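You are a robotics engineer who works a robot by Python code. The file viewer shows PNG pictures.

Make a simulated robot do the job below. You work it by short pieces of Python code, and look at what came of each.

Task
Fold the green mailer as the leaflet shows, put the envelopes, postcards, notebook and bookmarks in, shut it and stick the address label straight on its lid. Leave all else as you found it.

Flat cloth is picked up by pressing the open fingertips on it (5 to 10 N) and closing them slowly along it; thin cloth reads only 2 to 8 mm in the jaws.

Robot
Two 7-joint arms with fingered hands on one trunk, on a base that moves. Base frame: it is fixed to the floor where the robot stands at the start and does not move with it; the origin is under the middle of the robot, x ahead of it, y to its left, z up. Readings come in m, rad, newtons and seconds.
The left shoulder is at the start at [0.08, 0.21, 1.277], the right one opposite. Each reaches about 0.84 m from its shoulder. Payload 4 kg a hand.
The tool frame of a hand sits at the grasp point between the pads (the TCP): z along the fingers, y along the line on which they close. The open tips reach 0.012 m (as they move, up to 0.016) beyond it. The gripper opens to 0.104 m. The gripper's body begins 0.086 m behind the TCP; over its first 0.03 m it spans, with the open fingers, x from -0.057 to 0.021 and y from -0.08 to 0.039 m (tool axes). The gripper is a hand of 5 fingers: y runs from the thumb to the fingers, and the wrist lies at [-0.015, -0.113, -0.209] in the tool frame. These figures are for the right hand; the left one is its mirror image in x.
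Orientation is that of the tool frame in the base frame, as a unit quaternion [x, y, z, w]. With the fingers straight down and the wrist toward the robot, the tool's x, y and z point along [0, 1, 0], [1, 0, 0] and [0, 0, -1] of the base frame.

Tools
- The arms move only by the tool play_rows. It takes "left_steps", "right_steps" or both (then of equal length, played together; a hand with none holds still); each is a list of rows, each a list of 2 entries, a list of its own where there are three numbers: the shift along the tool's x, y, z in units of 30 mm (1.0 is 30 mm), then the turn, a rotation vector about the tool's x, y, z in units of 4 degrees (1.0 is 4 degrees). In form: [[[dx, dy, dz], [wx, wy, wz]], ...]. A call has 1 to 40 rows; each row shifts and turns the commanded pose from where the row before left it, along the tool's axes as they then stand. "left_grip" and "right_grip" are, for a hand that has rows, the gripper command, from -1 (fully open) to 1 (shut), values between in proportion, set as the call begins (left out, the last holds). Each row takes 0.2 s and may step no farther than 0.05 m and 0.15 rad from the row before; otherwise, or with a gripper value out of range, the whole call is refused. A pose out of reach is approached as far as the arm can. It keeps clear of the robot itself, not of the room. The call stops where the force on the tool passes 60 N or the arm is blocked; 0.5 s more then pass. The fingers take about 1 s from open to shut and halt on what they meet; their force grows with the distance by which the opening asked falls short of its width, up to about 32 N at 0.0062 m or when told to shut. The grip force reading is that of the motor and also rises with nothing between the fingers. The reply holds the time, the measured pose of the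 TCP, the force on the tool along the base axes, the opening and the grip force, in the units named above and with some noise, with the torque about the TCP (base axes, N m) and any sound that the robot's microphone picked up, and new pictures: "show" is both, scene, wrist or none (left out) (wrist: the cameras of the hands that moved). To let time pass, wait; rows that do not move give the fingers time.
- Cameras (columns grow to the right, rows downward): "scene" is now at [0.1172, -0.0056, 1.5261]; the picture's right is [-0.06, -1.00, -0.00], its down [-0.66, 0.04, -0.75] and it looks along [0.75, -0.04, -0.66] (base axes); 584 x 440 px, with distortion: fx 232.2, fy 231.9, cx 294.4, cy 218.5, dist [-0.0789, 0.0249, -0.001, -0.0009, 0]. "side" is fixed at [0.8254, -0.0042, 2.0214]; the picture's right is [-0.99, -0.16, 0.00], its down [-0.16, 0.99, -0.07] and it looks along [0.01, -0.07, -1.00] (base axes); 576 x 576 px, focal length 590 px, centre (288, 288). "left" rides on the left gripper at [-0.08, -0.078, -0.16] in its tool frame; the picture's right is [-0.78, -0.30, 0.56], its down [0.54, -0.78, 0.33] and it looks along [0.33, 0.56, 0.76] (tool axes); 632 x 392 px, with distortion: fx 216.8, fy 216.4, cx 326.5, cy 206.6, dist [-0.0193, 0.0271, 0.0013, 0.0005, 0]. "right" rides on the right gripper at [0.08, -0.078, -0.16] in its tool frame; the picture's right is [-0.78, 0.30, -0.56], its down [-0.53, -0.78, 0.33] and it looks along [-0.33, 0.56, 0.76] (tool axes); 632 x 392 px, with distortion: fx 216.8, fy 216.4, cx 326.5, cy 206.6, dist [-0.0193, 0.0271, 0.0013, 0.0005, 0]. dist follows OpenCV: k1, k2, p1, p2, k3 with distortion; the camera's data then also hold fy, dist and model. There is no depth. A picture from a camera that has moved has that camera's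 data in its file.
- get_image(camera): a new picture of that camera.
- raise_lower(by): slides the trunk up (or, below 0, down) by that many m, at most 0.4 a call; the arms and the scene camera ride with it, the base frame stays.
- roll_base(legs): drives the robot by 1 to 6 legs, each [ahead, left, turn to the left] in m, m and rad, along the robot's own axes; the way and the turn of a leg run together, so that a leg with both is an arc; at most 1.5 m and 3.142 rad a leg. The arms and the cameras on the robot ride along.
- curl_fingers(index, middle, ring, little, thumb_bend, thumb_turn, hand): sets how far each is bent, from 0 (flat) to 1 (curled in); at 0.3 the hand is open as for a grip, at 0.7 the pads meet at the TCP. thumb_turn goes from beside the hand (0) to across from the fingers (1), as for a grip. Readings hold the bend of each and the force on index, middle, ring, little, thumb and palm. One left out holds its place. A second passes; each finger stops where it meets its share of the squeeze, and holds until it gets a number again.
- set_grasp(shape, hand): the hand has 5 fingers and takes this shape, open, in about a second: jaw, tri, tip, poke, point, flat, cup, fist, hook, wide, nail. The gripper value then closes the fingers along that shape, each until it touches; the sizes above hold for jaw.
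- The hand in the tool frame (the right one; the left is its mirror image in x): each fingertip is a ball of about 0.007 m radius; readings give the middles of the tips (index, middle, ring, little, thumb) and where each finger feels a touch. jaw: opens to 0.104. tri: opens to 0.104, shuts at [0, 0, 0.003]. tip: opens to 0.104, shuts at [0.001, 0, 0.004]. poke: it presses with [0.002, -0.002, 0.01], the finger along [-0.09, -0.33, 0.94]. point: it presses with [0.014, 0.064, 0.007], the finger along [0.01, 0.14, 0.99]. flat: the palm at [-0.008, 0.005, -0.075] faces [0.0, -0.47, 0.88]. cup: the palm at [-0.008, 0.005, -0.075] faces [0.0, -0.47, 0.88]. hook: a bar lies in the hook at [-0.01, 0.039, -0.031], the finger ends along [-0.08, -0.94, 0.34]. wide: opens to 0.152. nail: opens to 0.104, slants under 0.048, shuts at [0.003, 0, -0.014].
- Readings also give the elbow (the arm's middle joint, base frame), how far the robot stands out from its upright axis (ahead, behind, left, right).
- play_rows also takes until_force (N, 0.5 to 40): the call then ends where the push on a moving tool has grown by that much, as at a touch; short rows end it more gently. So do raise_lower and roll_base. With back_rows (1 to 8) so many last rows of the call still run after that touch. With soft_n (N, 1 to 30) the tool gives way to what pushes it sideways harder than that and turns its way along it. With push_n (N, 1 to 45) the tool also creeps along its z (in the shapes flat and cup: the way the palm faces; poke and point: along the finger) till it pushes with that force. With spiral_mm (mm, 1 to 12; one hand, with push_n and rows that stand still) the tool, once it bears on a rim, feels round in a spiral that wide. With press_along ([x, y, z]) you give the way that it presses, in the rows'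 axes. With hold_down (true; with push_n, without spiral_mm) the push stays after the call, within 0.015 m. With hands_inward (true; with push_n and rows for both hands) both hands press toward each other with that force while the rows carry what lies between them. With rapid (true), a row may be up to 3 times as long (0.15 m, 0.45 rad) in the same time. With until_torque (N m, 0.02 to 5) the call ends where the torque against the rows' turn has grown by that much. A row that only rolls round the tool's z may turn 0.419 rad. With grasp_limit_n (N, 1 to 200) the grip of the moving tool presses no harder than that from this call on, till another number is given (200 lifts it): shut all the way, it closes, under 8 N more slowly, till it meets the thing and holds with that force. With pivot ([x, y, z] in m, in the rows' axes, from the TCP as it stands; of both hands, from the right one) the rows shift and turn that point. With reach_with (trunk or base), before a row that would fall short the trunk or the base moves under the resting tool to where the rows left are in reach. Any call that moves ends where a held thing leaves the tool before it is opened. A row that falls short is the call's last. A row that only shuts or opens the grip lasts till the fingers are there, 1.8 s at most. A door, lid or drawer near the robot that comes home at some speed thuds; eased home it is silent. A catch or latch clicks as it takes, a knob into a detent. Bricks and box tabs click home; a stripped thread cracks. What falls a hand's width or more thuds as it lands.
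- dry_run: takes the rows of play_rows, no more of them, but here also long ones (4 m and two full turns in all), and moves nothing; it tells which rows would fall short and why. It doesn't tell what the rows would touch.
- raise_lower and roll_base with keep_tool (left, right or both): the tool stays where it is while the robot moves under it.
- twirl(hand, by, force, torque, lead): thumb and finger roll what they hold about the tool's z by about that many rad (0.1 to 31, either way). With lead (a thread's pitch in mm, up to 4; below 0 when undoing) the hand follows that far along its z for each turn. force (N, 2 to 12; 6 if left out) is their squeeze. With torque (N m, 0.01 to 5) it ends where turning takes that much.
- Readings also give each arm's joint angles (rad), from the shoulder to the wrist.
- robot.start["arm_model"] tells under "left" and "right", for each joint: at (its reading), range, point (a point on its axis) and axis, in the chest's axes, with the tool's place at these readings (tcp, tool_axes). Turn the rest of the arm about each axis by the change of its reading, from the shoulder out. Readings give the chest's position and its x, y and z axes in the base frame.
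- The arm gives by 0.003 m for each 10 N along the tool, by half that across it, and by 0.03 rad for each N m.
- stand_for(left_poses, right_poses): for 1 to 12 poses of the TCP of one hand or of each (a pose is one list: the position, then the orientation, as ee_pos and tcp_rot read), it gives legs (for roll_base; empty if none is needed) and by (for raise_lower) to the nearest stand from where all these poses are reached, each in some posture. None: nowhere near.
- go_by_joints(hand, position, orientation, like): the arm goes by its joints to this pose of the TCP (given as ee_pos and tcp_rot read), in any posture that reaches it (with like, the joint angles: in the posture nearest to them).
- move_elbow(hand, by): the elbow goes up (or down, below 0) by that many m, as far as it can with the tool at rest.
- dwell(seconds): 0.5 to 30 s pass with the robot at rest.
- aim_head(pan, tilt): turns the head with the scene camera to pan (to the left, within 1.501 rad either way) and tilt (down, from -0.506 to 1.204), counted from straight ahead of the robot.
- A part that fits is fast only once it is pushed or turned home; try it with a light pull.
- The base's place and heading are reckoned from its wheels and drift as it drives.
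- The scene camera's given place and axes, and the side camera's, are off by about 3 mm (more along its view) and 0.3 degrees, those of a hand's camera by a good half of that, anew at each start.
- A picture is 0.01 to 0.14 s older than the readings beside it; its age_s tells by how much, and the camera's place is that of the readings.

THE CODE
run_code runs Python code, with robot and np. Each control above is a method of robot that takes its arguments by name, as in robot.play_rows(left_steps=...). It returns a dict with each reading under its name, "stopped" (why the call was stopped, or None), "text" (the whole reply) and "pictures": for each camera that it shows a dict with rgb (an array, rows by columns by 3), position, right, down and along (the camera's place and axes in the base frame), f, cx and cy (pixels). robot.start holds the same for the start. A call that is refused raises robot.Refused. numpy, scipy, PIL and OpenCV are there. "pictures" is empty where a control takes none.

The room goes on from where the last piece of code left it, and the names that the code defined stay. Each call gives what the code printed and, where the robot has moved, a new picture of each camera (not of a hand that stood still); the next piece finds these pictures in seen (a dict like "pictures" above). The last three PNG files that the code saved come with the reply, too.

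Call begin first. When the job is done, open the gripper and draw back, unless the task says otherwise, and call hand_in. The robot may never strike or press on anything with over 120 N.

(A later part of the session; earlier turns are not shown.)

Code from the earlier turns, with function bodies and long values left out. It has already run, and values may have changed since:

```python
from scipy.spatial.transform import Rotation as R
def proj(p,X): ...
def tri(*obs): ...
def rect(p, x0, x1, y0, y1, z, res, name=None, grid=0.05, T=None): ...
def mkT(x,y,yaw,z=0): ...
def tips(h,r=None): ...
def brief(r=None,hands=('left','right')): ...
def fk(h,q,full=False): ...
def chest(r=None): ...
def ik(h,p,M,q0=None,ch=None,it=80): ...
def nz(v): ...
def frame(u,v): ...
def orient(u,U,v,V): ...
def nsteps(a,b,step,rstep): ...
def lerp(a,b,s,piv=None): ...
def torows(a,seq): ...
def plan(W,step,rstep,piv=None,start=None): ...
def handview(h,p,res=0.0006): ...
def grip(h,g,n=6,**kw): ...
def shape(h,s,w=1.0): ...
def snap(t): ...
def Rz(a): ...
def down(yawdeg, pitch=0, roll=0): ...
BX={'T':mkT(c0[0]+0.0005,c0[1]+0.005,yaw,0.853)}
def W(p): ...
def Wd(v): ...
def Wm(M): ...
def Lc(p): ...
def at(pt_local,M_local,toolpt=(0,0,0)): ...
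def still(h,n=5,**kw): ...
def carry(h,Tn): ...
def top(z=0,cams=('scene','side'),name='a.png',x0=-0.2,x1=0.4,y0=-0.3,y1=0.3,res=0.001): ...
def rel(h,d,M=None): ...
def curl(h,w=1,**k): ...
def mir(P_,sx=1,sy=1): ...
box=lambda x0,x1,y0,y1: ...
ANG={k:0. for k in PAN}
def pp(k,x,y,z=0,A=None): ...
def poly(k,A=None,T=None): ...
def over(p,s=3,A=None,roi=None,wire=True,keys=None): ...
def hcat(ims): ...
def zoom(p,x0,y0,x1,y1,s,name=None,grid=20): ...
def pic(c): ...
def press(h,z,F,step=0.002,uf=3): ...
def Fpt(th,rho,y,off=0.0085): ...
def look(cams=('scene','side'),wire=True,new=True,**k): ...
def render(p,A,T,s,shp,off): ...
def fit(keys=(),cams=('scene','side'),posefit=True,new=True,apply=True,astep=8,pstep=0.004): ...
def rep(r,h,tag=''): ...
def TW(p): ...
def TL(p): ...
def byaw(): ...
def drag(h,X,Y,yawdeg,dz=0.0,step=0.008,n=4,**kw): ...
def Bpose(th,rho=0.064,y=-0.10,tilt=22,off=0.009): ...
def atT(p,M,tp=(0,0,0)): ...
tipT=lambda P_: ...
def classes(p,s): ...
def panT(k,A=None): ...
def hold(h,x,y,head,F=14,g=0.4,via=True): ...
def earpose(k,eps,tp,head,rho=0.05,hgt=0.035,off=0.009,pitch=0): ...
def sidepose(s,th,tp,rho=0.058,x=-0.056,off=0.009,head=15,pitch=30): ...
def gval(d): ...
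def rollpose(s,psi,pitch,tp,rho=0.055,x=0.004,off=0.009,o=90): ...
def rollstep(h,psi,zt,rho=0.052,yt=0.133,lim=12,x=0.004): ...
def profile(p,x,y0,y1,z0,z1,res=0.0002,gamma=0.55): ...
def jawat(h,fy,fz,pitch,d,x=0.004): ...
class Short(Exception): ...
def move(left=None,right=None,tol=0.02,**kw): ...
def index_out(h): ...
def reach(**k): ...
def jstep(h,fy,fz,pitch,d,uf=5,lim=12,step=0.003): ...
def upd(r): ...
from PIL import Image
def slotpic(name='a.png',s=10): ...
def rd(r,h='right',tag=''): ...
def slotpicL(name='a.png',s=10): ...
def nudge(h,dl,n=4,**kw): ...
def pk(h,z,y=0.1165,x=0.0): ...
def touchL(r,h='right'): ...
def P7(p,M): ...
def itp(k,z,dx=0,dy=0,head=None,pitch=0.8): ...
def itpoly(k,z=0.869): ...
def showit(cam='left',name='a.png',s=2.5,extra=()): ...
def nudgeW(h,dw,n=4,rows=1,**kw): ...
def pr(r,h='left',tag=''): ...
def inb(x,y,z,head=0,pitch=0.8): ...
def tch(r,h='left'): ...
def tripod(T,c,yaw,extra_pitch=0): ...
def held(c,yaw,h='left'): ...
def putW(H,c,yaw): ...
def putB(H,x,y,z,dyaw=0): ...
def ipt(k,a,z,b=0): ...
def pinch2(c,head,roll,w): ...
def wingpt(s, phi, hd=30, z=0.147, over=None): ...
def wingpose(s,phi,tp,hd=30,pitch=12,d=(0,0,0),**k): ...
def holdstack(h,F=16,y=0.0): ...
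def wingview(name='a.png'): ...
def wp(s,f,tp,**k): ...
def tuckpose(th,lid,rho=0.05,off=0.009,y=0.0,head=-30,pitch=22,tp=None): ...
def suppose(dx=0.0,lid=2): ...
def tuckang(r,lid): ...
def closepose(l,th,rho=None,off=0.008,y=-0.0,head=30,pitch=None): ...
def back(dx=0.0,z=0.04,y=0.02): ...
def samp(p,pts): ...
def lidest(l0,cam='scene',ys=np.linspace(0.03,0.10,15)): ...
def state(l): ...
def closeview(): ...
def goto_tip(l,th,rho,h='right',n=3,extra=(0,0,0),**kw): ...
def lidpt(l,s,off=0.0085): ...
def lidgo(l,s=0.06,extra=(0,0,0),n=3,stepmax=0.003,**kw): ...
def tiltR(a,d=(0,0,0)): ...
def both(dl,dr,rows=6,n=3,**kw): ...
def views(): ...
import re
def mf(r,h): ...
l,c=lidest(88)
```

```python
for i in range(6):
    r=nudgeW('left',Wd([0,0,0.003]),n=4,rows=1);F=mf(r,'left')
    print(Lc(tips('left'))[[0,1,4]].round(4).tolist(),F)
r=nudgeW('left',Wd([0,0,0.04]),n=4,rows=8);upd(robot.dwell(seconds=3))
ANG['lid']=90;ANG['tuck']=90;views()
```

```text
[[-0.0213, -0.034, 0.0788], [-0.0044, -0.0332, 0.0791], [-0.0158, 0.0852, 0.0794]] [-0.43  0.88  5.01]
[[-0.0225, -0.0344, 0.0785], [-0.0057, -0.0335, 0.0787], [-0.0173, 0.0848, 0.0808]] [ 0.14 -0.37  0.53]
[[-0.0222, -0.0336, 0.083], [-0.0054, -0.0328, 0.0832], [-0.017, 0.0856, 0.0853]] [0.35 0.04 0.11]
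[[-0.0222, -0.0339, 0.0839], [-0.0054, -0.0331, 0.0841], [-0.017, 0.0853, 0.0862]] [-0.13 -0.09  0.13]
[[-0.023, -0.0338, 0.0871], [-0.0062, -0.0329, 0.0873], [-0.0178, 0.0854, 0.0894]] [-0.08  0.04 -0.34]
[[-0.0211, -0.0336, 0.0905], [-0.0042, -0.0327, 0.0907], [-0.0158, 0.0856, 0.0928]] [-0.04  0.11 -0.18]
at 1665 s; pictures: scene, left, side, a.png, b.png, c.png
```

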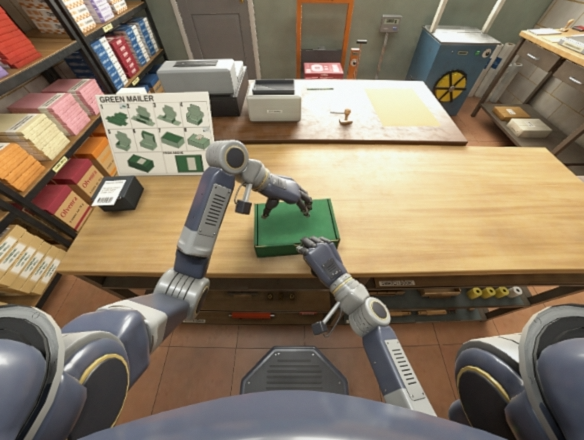

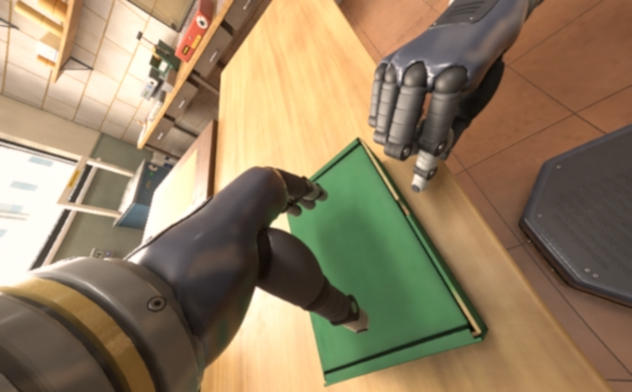

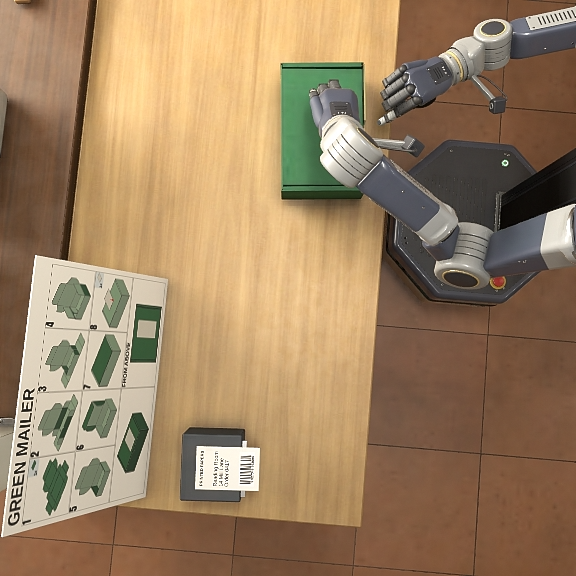

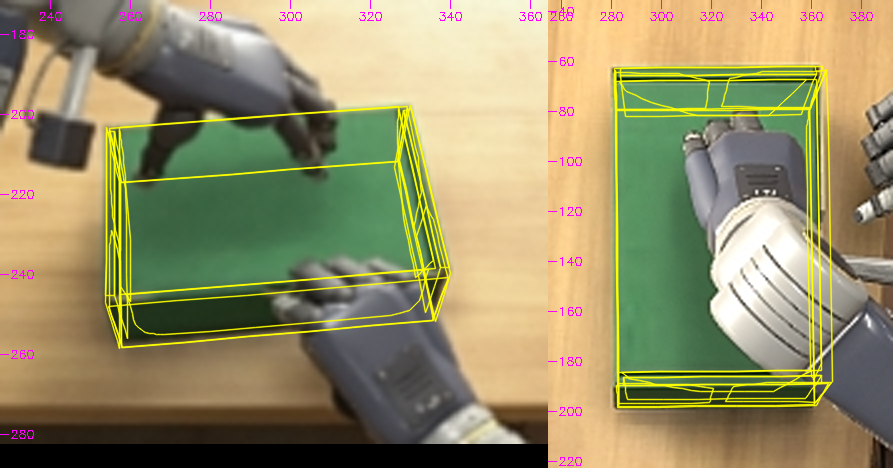

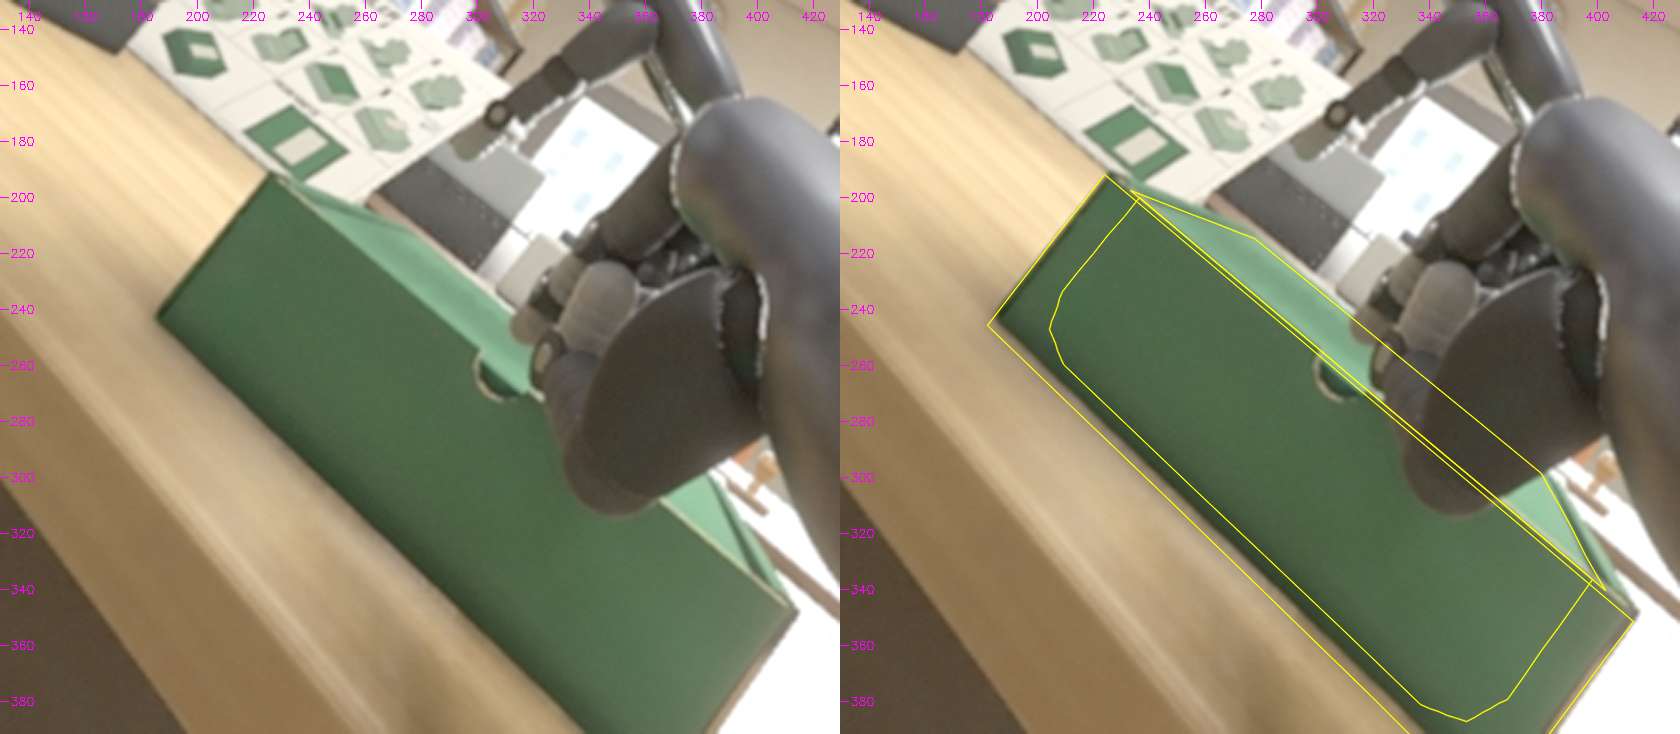

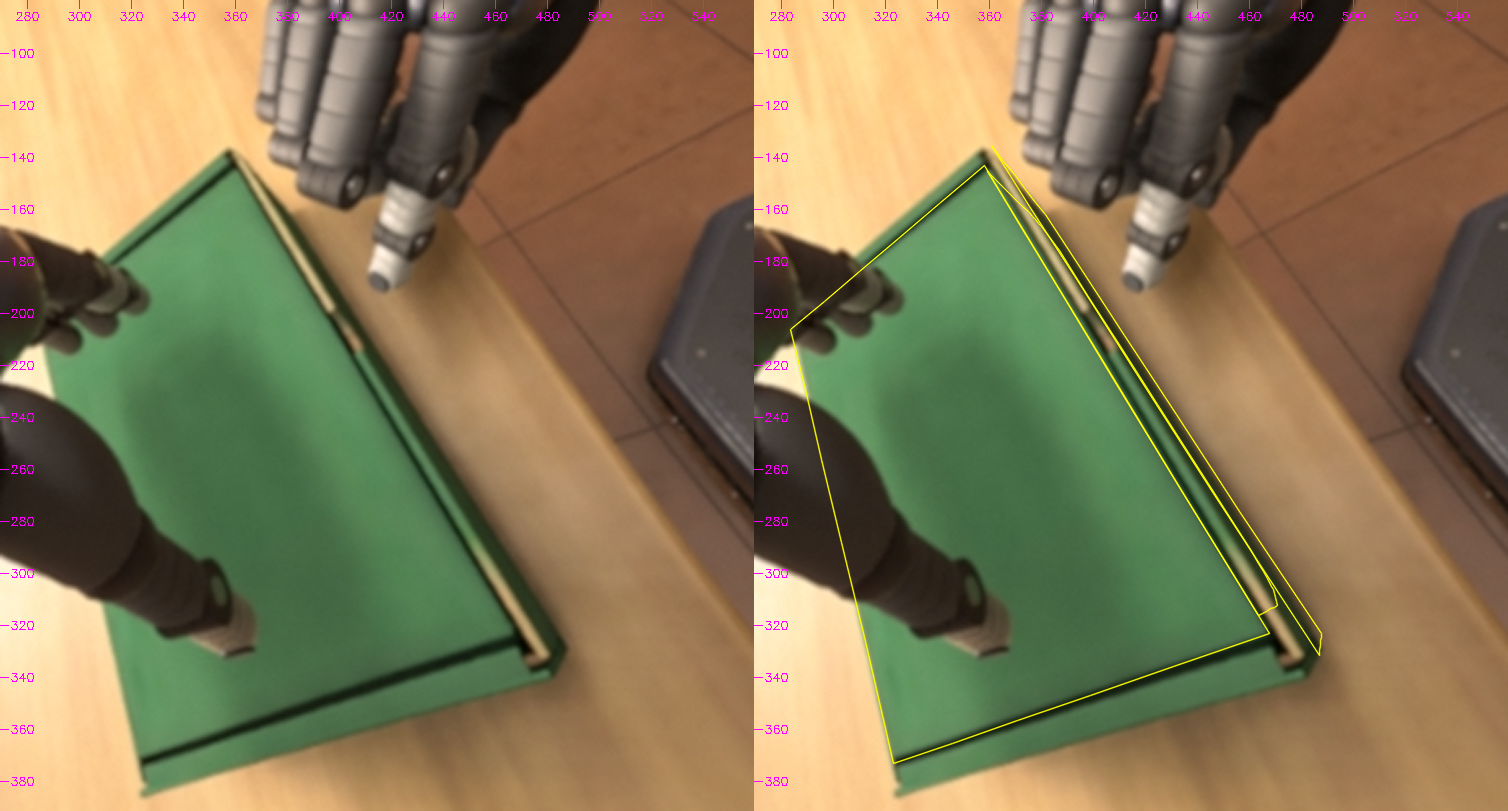

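```python
r=nudgeW('right',Wd([-0.01,-0.06,0.06]),n=0,rows=5)
PR=(np.array([0.74,-0.68,1.03]),down(25,25));PLp=(np.array([0.78,-0.12,1.05]),down(-25,20))
print(move(left=PLp,right=PR,dry=True)['text'][:300])
```

```text
every row is in reach
left fingertips at the last pose, as now bent (base frame): [[0.828, -0.15, 1.066], [0.836, -0.135, 1.065], [0.841, -0.12, 1.069], [0.841, -0.102, 1.086], [0.729, -0.097, 1.026]]
right fingertips at the last pose, as now bent (base frame): [[0.741, -0.676, 1.028], [0.724, -0.697, 1.072], [0.725, -0.714, 1.078], [0.727, -0.727, 1.084], [0.72, -0.682, 1.067]]
every row is in reach
left fingertips at the last pose, as now bent (base frame): [[0.828, -0.15, 1.066], [0.836, -0.135, 1.065], [0.841, -0.12, 1.069], [0.841, -0.102, 1.086], [0.729, -0.097, 1.026]]
right fingertips at the last pose, as now bent (base frame): [[0.741, -0.676, 1.028], [0.724, -0.69
at 1666 s; pictures: scene, right, side
```

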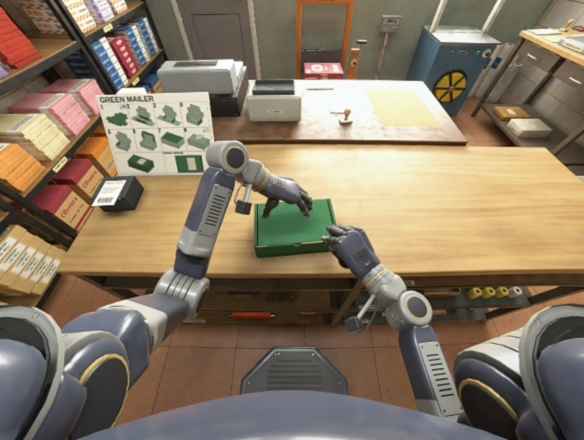

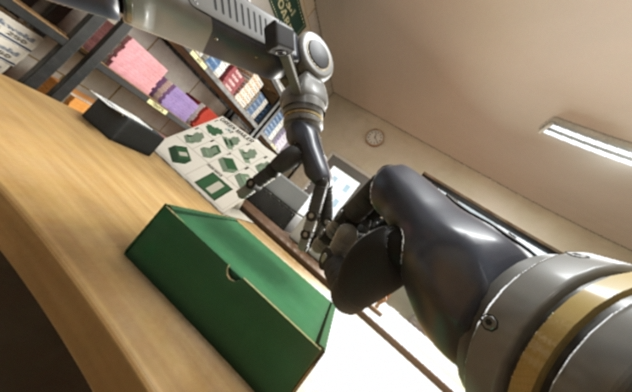

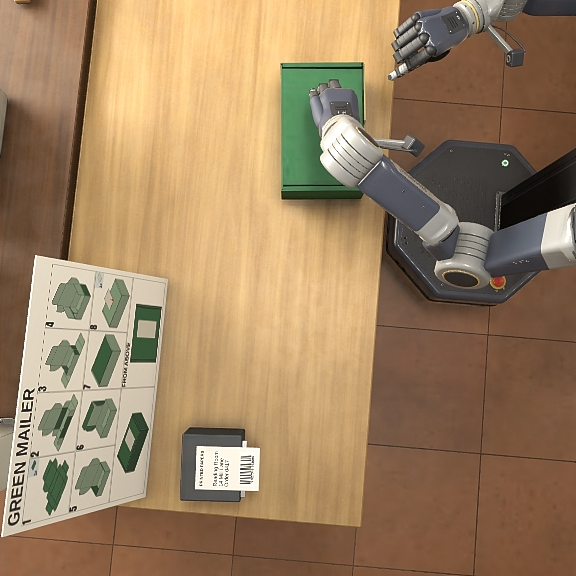

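```python
r=move(left=PLp,right=PR);shape('right','jaw',0);grip('right',-1,3)
ANG['lid']=92;ANG['F']=88
fit(keys=(),apply=True)
ps=[pic('side') for i in range(4)];p=dict(ps[0]);p['rgb']=np.mean([q['rgb'] for q in ps],0).astype(np.uint8);SIDE0=p
a=rect(p,-0.10,0.10,-0.14,0.14,0.074,0.0004,grid=0.02,T=BX['T'])
b=rect(p,0.80,1.0,0.17,0.37,0.93,0.0004,grid=0.02)
Image.fromarray(hcat([a,b])).save('a.png')
zoom(p,100,290,180,380,9,'b.png')
print(BX['T'])
```

```text
err right [0.0021 0.0033 0.0004] 0.005
fit d [0.0021 0.0007] yaw 8.93 {} cost 6222
[[ 0.9879 -0.1552  0.      0.8194]
 [ 0.1552  0.9879  0.     -0.3948]
 [ 0.      0.      1.      0.862 ]
 [ 0.      0.      0.      1.    ]]
at 1674 s; pictures: scene, right, left, side, a.png, b.png
```

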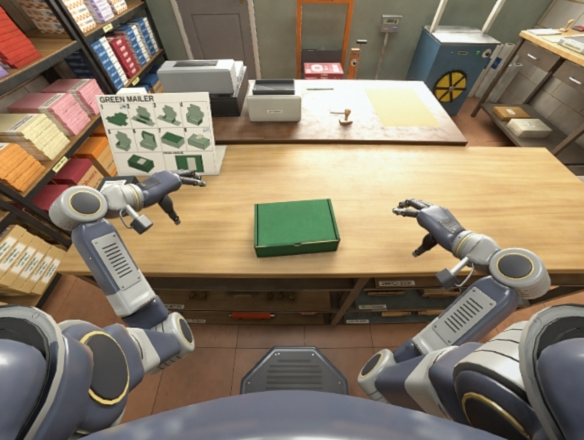

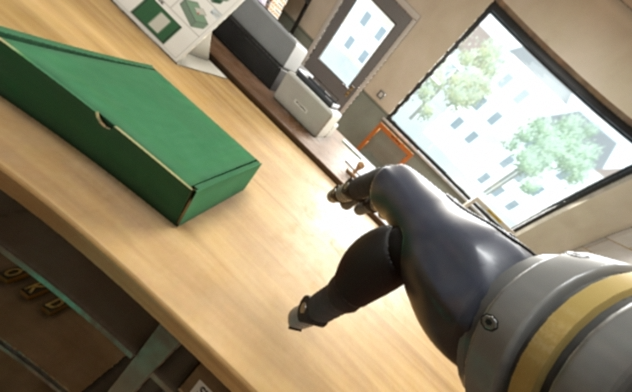

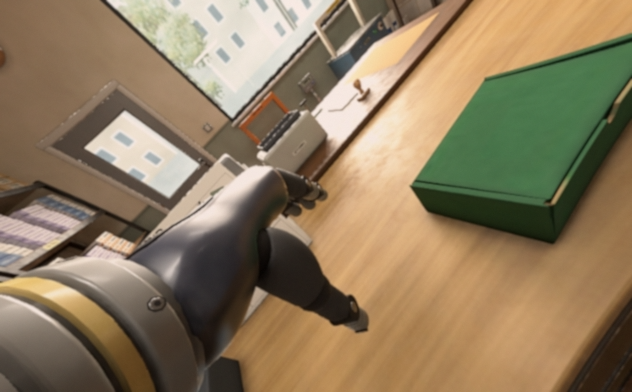

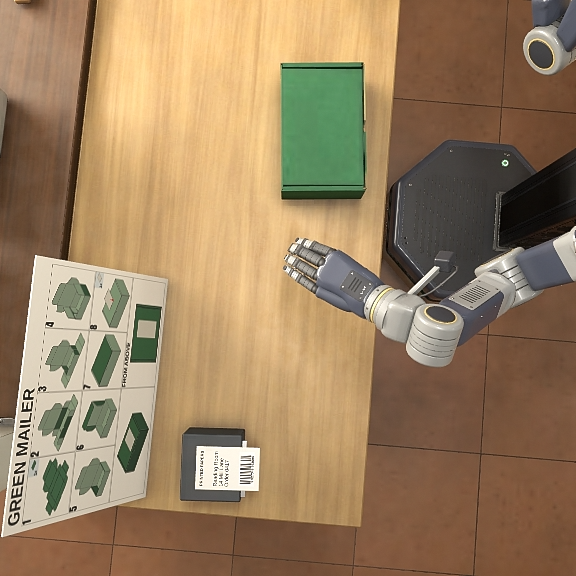

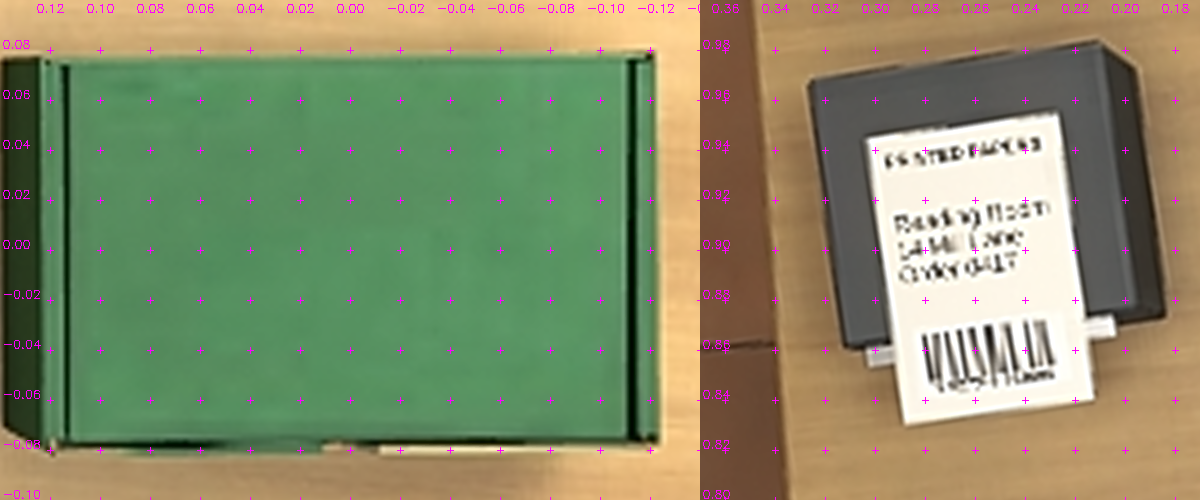

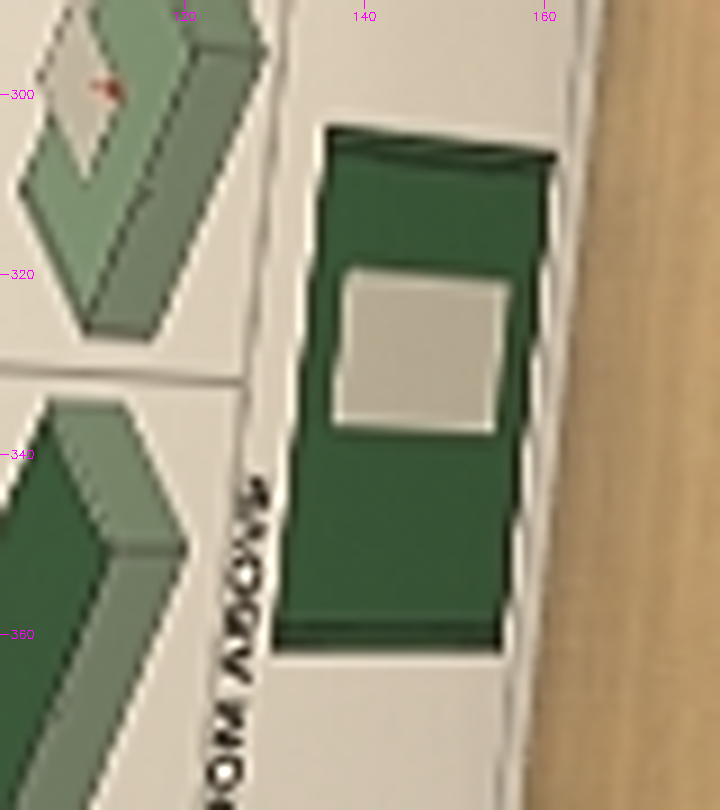

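```python
r=upd(robot.roll_base(legs=[[-0.01,0.42,0]]));brief();print(r['text'][:1500])
p=pic('scene');zoom(p,130,130,330,280,6,'a.png')
```

```text
t 1679.2 stopped: None base [0.2689, -0.0239, 0.075] chest z 1.2761
  left pos [0.739, 0.2865, 1.049] F [-0.4, 0.0, -0.6] ff [0.0, 0.0, 0.1, 0.0, 0.0, 0.0] w 0.1019 q [0.569, 0.4, -0.005, 1.906, 0.838, -1.641, -0.709]
  right pos [0.7015, -0.2706, 1.0297] F [0.6, 0.8, 0.2] ff [0.0, 0.0, 0.0, 0.0, 0.0, 0.0] w 0.0971 q [-0.422, 0.094, 1.248, 2.182, 0.894, -1.628, -0.876]
t: 1679.2
left_ee_pos: [0.739, 0.2865, 1.049]
left_tcp_rot: [0.83, 0.529, 0.09, 0.148]
left_ft_force: [-0.4, 0.0, -0.6]
left_torque: [0.01, 0.0, 0.02]
left_width: 0.1019
left_gripper_force: 0.1
left_shape: jaw
left_bend: [0.3, 0.3, 0.3, 0.31, 0.3, 0.97]
left_finger forces: [0.0, 0.0, 0.1, 0.0, 0.0, 0.0]
left_fingertips: [[-0.006, 0.0595, 0.0033], [0.0108, 0.0587, 0.0043], [0.0271, 0.0592, -0.0004], [0.0432, 0.0569, -0.0186], [-0.0001, -0.0597, 0.0016]]
left_joint angles: [0.569, 0.4, -0.005, 1.906, 0.838, -1.641, -0.709]
left_elbow: [0.4146, 0.2508, 0.9917]
right_ee_pos: [0.7015, -0.2706, 1.0297]
right_tcp_rot: [0.521, 0.825, 0.185, 0.118]
right_ft_force: [0.6, 0.8, 0.2]
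right_torque: [-0.02, 0.0, -0.02]
right_width: 0.0971
right_gripper_force: 0.1
right_shape: jaw
right_bend: [0.32, 0.3, 0.3, 0.3, 0.34, 0.98]
right_finger forces: [0.0, 0.0, 0.0, 0.0, 0.0, 0.0]
right_fingertips: [[0.0054, 0.0557, 0.0034], [-0.011, 0.0592, 0.005], [-0.0264, 0.0601, 0.0012], [-0.0436, 0.0566, -0.0188], [-0.0006, -0.0601, 0.0011]]
right_joint angles: [-0.422, 0.094, 1.248, 2.182, 0.894, -1.628, -0.876]
right_elbow: [0.3786, -0.1985, 0.9787]
trunk travel left (down, up): [-0.651, 0.189]
robot x, y, heading: [0.2689, -0.0239, 0.075]
stands out: [0.562, 0.27, 0.433, 0.42]
chest position: [0.2737, -0.0212, 1.2761]
chest axes: [[0.9973, 0.074, -0.0018], [-0.0741, 0.9973, -0.001], [0.0017, 0.0011, 1.0]]
head pan, tilt: [0.0, 0.949]
at 1679 s; pictures: scene, right, left, side, a.png
```

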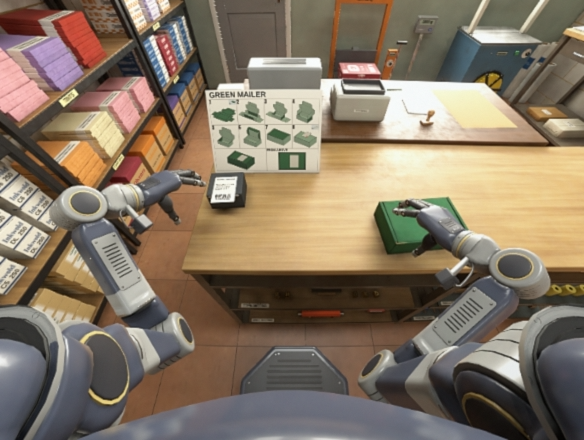

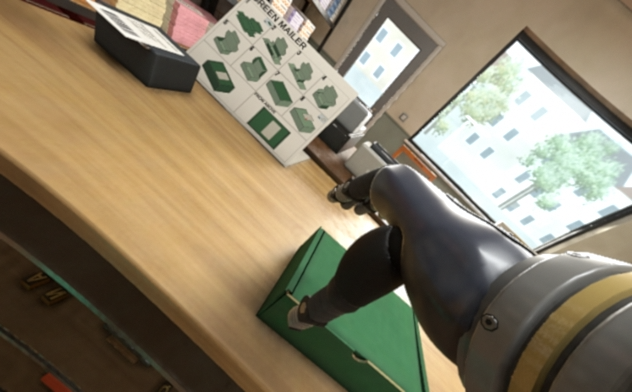

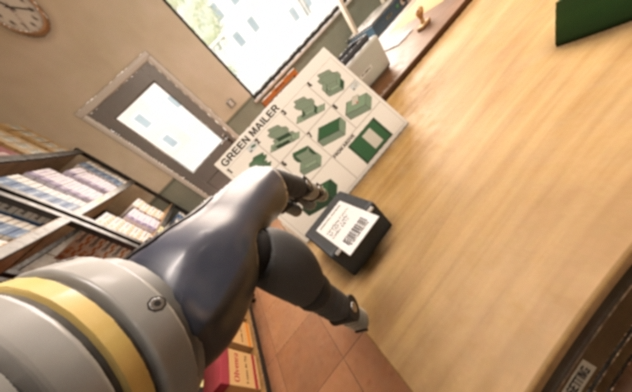

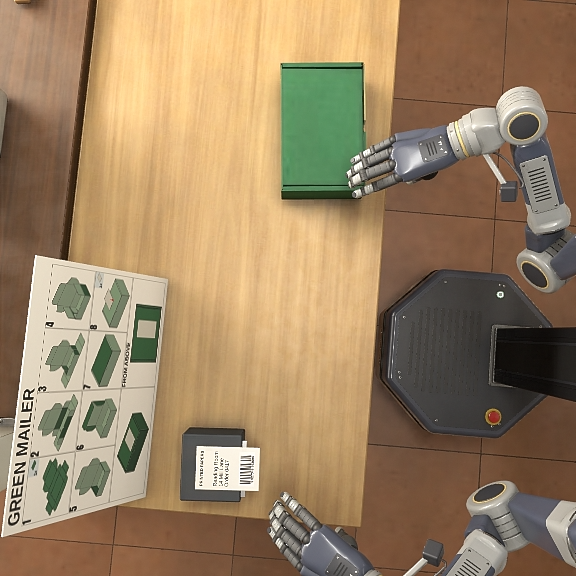

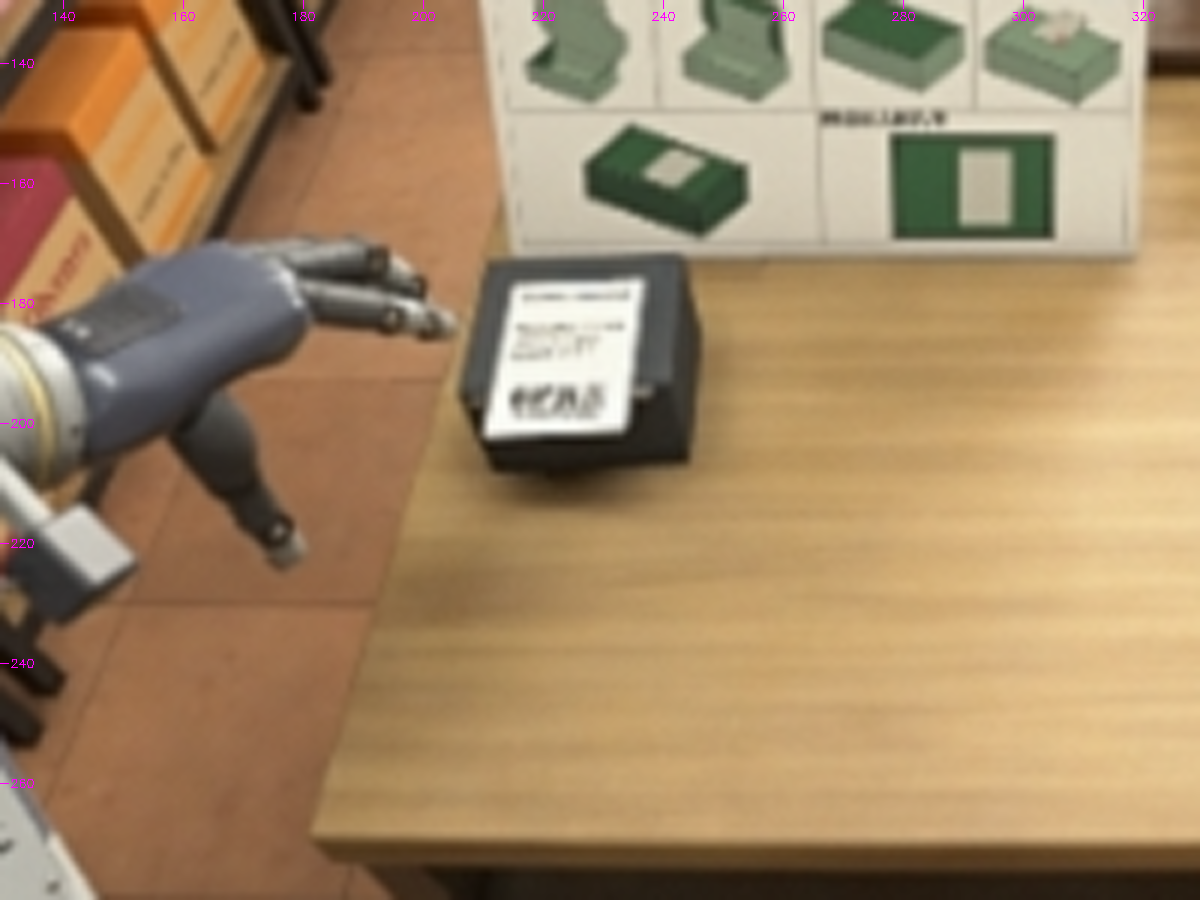

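```python
OB={'side':SIDE0,'scene':pic('scene'),'l0':pic('left'),'r0':pic('right')}
P1=(np.array([0.80,-0.12,1.03]),down(22,40));P2=(np.array([0.93,0.06,0.955]),down(20,56))
dr=move(right=[P1,P2],dry=True)
if 'every row' in dr['text'][:30]:
    r=move(right=[P1,P2],right_grip=0.0,hold=2);brief();print(r['right_elbow'])
    p=pic('right');OB['r1']=p;print(p['position']);u=proj(p,np.array([[0.89,0.26,0.93]]))[0].astype(int);print(u)
    zoom(p,max(u[0]-110,0),max(u[1]-80,0),u[0]+110,u[1]+80,6,'a.png')
```

```text
every row is in reach
right fingertips at the last pose, as now bent (base frame): [[0.961, 0.076, 1.0], [0.968, 0.06, 1.002], [0.972, 0.044, 1.005], [0.96, 0.023, 1.013], [0.9, 0.047, 0.905]]
t 1685.9 stopped: None base [0.2689, -0.0239, 0.075] chest z 1.2761
  left pos [0.7386, 0.286, 1.0494] F [-0.1, 0.6, 0.2] ff [0.1, 0.0, 0.0, 0.0, 0.0, 0.0] w 0.1019 q [0.571, 0.398, -0.005, 1.908, 0.84, -1.641, -0.709]
  right pos [0.932, 0.0611, 0.9565] F [0.1, -0.1, 0.6] ff [0.0, 0.0, 0.0, 0.1, 0.0, 0.0] w 0.0516 q [-0.648, 0.398, 0.339, 1.086, 0.305, 0.176, -0.436]
  >> left_mean force: [0.12, 0.31, 0.45]
  >> right_mean force: [0.39, 0.17, 0.63]
  >> right joints allow a turn about the tool's z of: [5.236, -0.175]
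[0.4389, -0.1576, 0.9932]
[0.7394 0.0746 0.9818]
[ 48 123]
at 1686 s; pictures: scene, right, side, a.png
```

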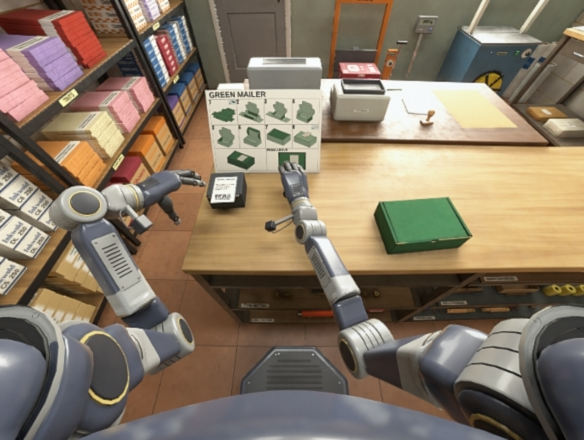

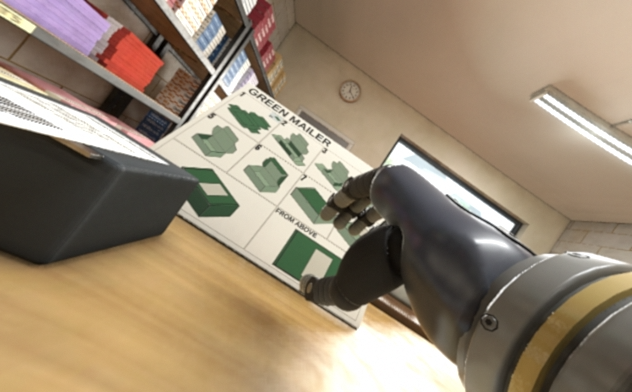

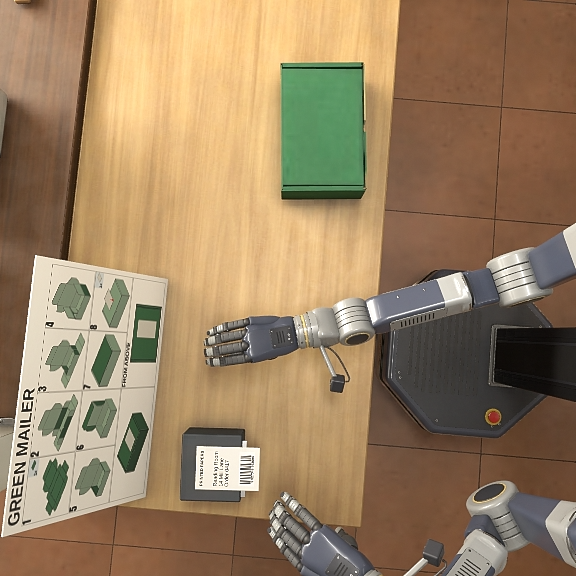

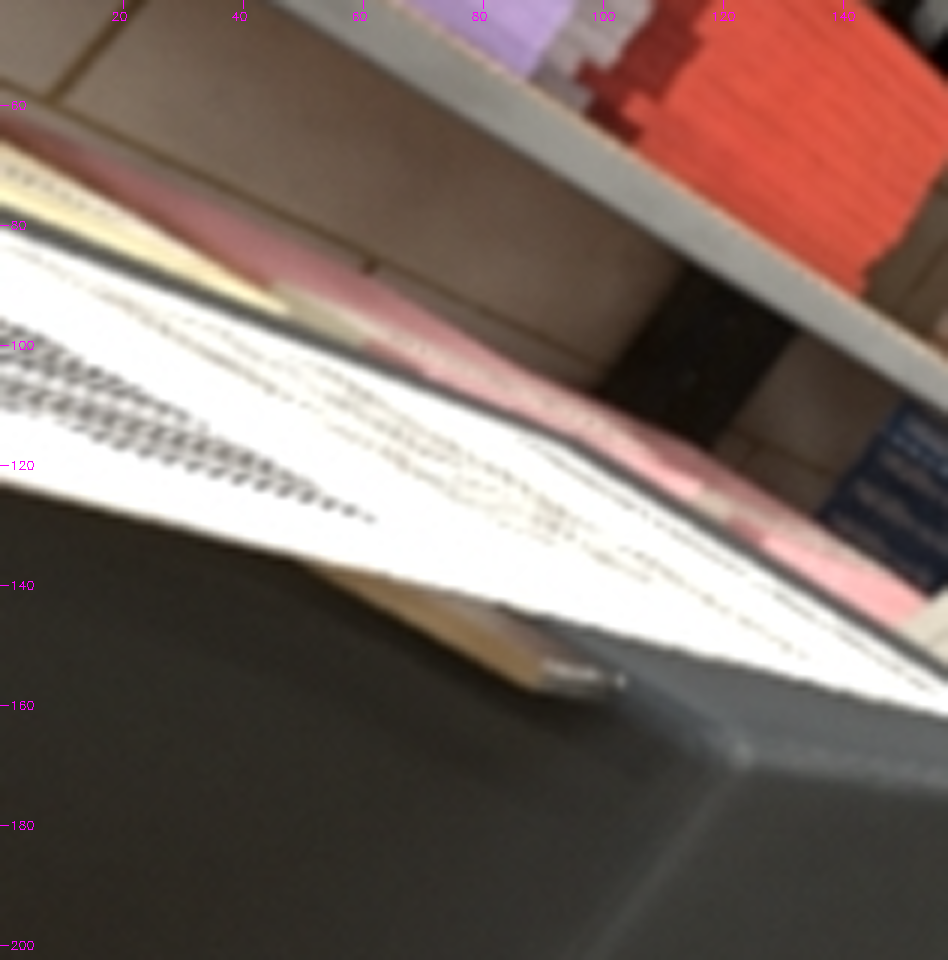

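```python
P2=(np.array([0.87,0.12,0.95]),down(45,52))
dr=move(right=P2,dry=True)
if 'every row' in dr['text'][:30]:
    r=move(right=P2,hold=2);brief();print(r['right_elbow'])
    p=pic('right');OB['r2']=p;print(p['position']);u=proj(p,np.array([[0.89,0.26,0.92]]))[0].astype(int);print(u)
    zoom(p,max(u[0]-110,0),max(u[1]-80,0),u[0]+110,u[1]+80,6,'a.png')
p=OB['l0'];zoom(p,295,180,405,285,8,'b.png')
```

```text
every row is in reach
right fingertips at the last pose, as now bent (base frame): [[0.881, 0.138, 0.973], [0.893, 0.126, 0.973], [0.902, 0.113, 0.976], [0.908, 0.095, 0.985], [0.855, 0.104, 0.921]]
  err right [-0.0011 -0.0046 -0.0002] 0.006
t 1688.1 stopped: None base [0.2689, -0.0239, 0.075] chest z 1.2761
  left pos [0.739, 0.286, 1.0492] F [0.5, -1.4, -0.4] ff [0.0, 0.0, 0.0, 0.0, 0.0, 0.0] w 0.1019 q [0.569, 0.398, -0.005, 1.908, 0.84, -1.641, -0.709]
  right pos [0.8689, 0.1154, 0.9498] F [-0.1, -0.7, -0.3] ff [0.1, 0.1, 0.0, 0.0, 0.0, 0.1] w 0.0516 q [0.29, 0.513, -1.089, 1.173, 0.129, 0.117, 0.325]
  >> left_mean force: [-0.02, 0.26, 0.12]
  >> right_mean force: [-0.2, -0.02, -0.29]
  >> right joints allow a turn about the tool's z of: [0.175, -5.061]
[0.5006, -0.2743, 1.0102]
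[0.6879 0.048  0.9875]
[233 197]
at 1688 s; pictures: scene, right, side, a.png, b.png
```

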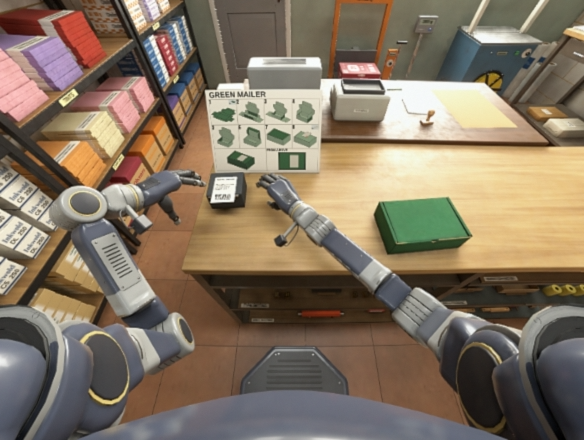

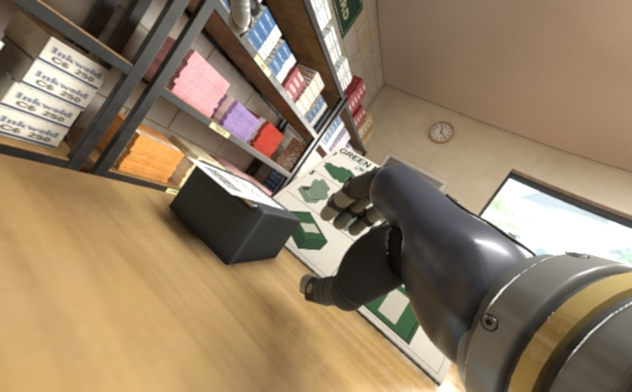

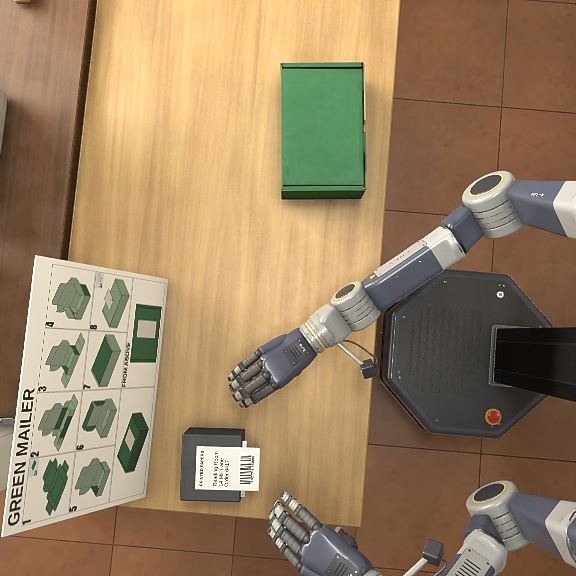

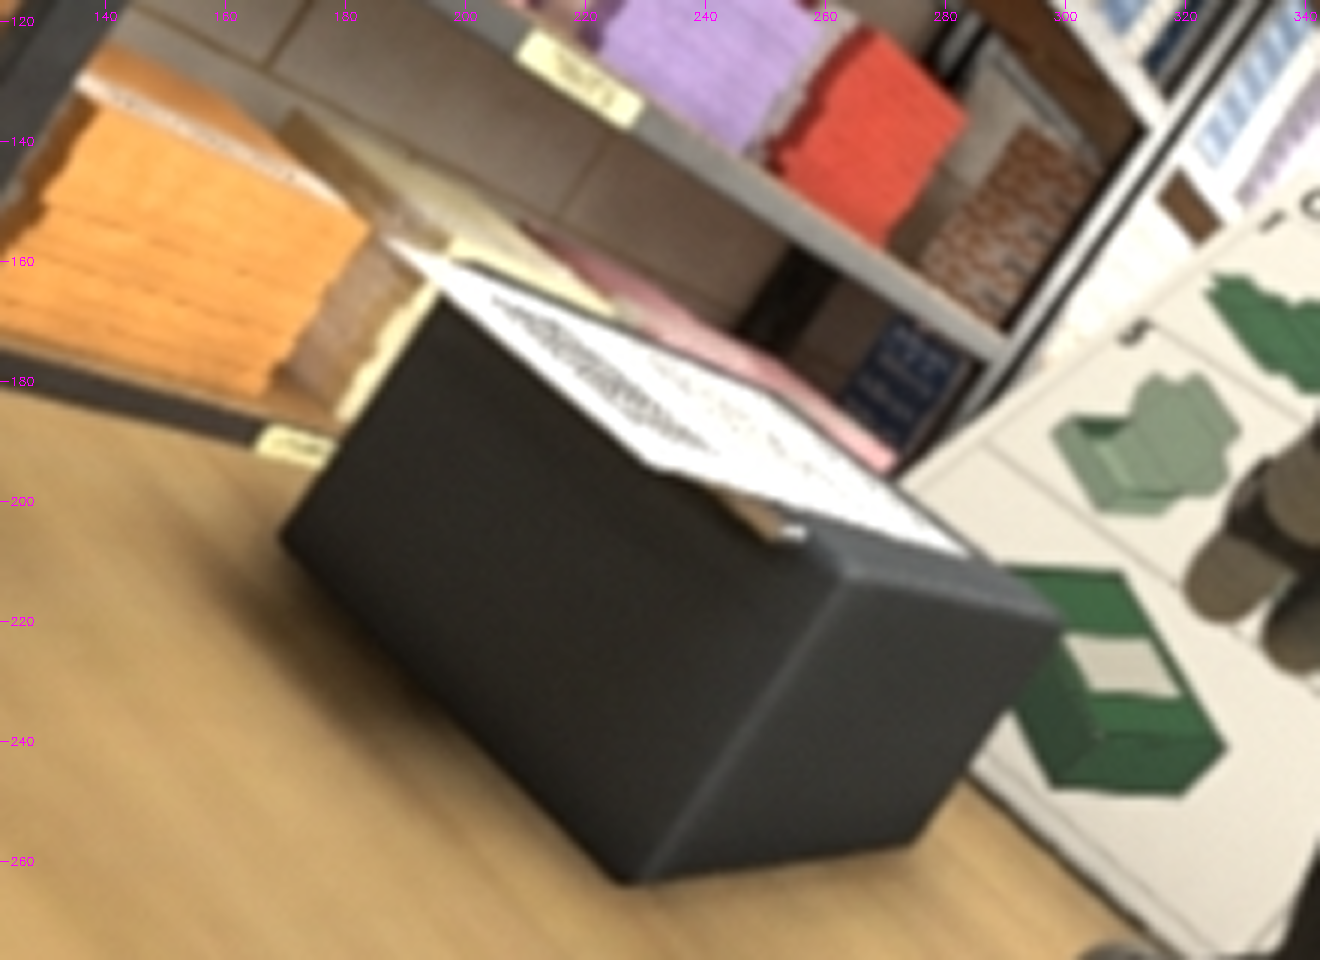

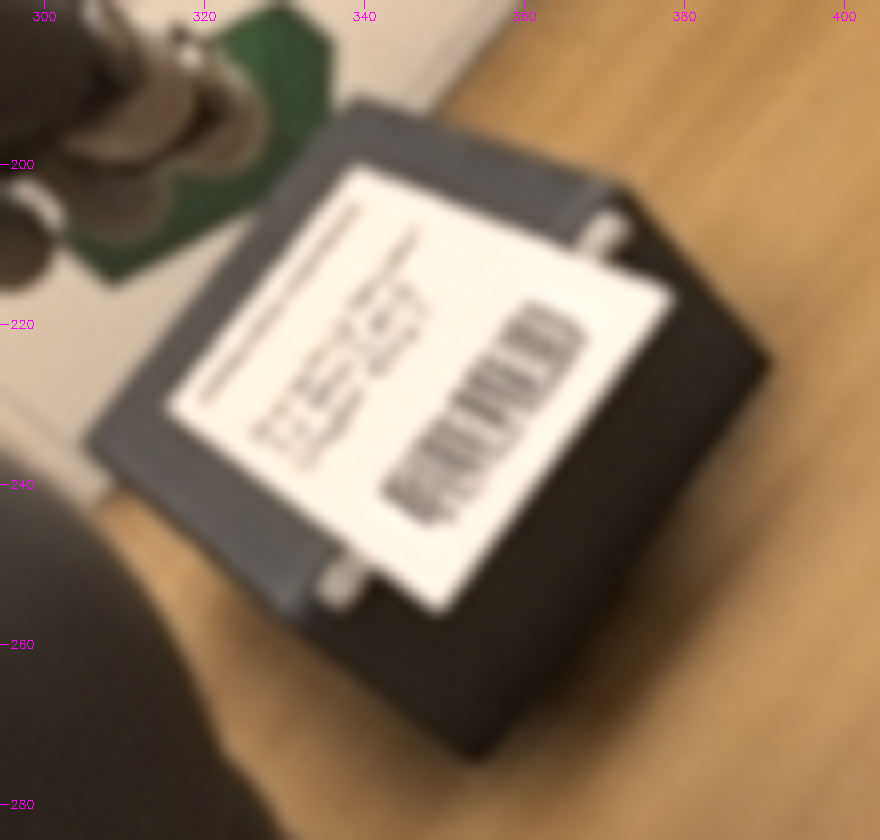

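```python
def zp(x0,y0,s,X,Y): return (x0+X/s-.5,y0+Y/s-.5)
sd={'FL':(867,137),'FR':(1058,112),'NR':(1095,399),'NL':(904,425)}
l0={'FR':(358,163),'NR':(677,294),'NL':(441,616),'FL':(163,407)}
r2={'NL':(385,237),'NR':(648,467),'FR':(968,555),'FL':(770,398)}
sc={'FL':(514,283),'FR':(645,279),'NR':(628,432),'NL':(484,438)}
LC={}
for k in sd:
    X,Y=sd[k];w=np.array([[1.0-Y*0.0004,0.37-(X-700)*0.0004,0.93]]);us=proj(OB['side'],w)[0]
    obs=[(OB['side'],*us),(OB['l0'],*zp(295,180,8,*l0[k])),(OB['r2'],*zp(123,117,6,*r2[k])),(OB['scene'],*zp(130,130,6,*sc[k]))]
    LC[k],e=tri(*obs);print(k,LC[k].round(4),np.round(e,4), tri(*obs[1:3])[0].round(4))
for a,b in (('FL','FR'),('NL','NR'),('FL','NL'),('FR','NR')):
    d=LC[a]-LC[b];print(a,b,np.linalg.norm(d).round(4),np.degrees(np.arctan2(d[1],d[0])).round(1),np.degrees(np.arcsin(d[2]/np.linalg.norm(d))).round(1))
# peel bar right end, body corners
print('bar',tri((OB['l0'],*zp(295,180,8,615,225)),(OB['r2'],*zp(123,117,6,785,538))))
print('top front right',tri((OB['l0'],*zp(295,180,8,622,185)),(OB['r2'],*zp(123,117,6,848,572))))
print('bot front right',tri((OB['l0'],*zp(295,180,8,772,365)),(OB['r2'],*zp(123,117,6,632,885))))
print('bot front left',tri((OB['l0'],*zp(295,180,8,475,765)),(OB['r2'],*zp(123,117,6,280,538))))
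print('top back right',tri((OB['l0'],*zp(295,180,8,358,97)),(OB['r2'],*zp(123,117,6,1065,622))))
```

```text
FL [0.9433 0.3024 0.9376] [0.0017 0.0009 0.0011 0.0008] [0.9428 0.3031 0.9382]
FR [0.9522 0.2265 0.9374] [0.0024 0.0004 0.0026 0.0012] [0.9486 0.2268 0.9392]
NR [0.839  0.2115 0.9355] [0.0014 0.0011 0.0018 0.0019] [0.8384 0.2125 0.9366]
NL [0.8289 0.2878 0.9362] [0.0014 0.0018 0.002  0.0017] [0.8289 0.2889 0.937 ]
FL FR 0.0764 96.7 0.2
NL NR 0.0769 97.6 0.5
FL NL 0.1154 7.3 0.7
FR NR 0.1142 7.6 0.9
bar (array([0.8676, 0.2062, 0.9348]), [0.0006929695009165216, 0.0006929695009164574])
top front right (array([0.8756, 0.1974, 0.9349]), [0.001535227474720669, 0.0015352274747204603])
bot front right (array([0.8765, 0.1982, 0.8636]), [0.0016720959432027548, 0.0016720959432025189])
bot front left (array([0.8614, 0.3137, 0.864 ]), [8.925573340170361e-05, 8.925573340196878e-05])
top back right (array([0.977 , 0.2108, 0.9357]), [0.0008634355887683359, 0.000863435588768661])
at 1688 s; pictures: none, as the robot has not moved
```

```python
LT=mkT(0.8340,0.2500,np.radians(7.4),0.937)   # label frame: origin near edge centre
def palmup(yaw,tilt=0,roll=0):
    # tool z along heading (tilted down by tilt), tool y down
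    return Rz(yaw)@R.from_euler('y',tilt,degrees=True).as_matrix()@R.from_euler('x',roll,degrees=True).as_matrix()@np.array([[0,-1,0],[0,0,-1],[1,0,0.]]).T
print(palmup(0),np.linalg.det(palmup(0)))
PR=(np.array([0.72,-0.17,1.08]),down(25,30))
r=move(right=[(np.array([0.82,0.02,1.04]),down(35,45)),PR])
# left: roll about the hand axis (wrist->TCP)
def axroll(M,a):
    ax=np.array([-0.015,0.113,0.209]);ax/=np.linalg.norm(ax);return M@R.from_rotvec(ax*np.radians(a)).as_matrix()
Mg=palmup(7.4);pg=np.array([0.80,0.245,1.06])
way=[(pg,axroll(Mg,a)) for a in (180,120,60,0)]
print([np.round(w[1][:,2],2) for w in way],np.round(way[1][1]@np.array([-0.08,-0.078,-0.16]),3))
dr=move(left=way+[(np.array([0.845,0.2515,0.937]),Mg)],dry=True)
```

```text
[[ 0.  0.  1.]
 [-1.  0.  0.]
 [ 0. -1.  0.]] 1.0
[array([ 0.52,  0.18, -0.83]), array([ 0.69, -0.24, -0.68]), array([ 0.93, -0.27, -0.26]), array([0.99, 0.13, 0.  ])] [-0.103 -0.064  0.153]
every row is in reach
left fingertips at the last pose, as now bent (base frame): [[0.845, 0.258, 0.877], [0.849, 0.241, 0.877], [0.847, 0.225, 0.877], [0.83, 0.206, 0.879], [0.845, 0.252, 0.996]]
at 1692 s; pictures: scene, right, side
```

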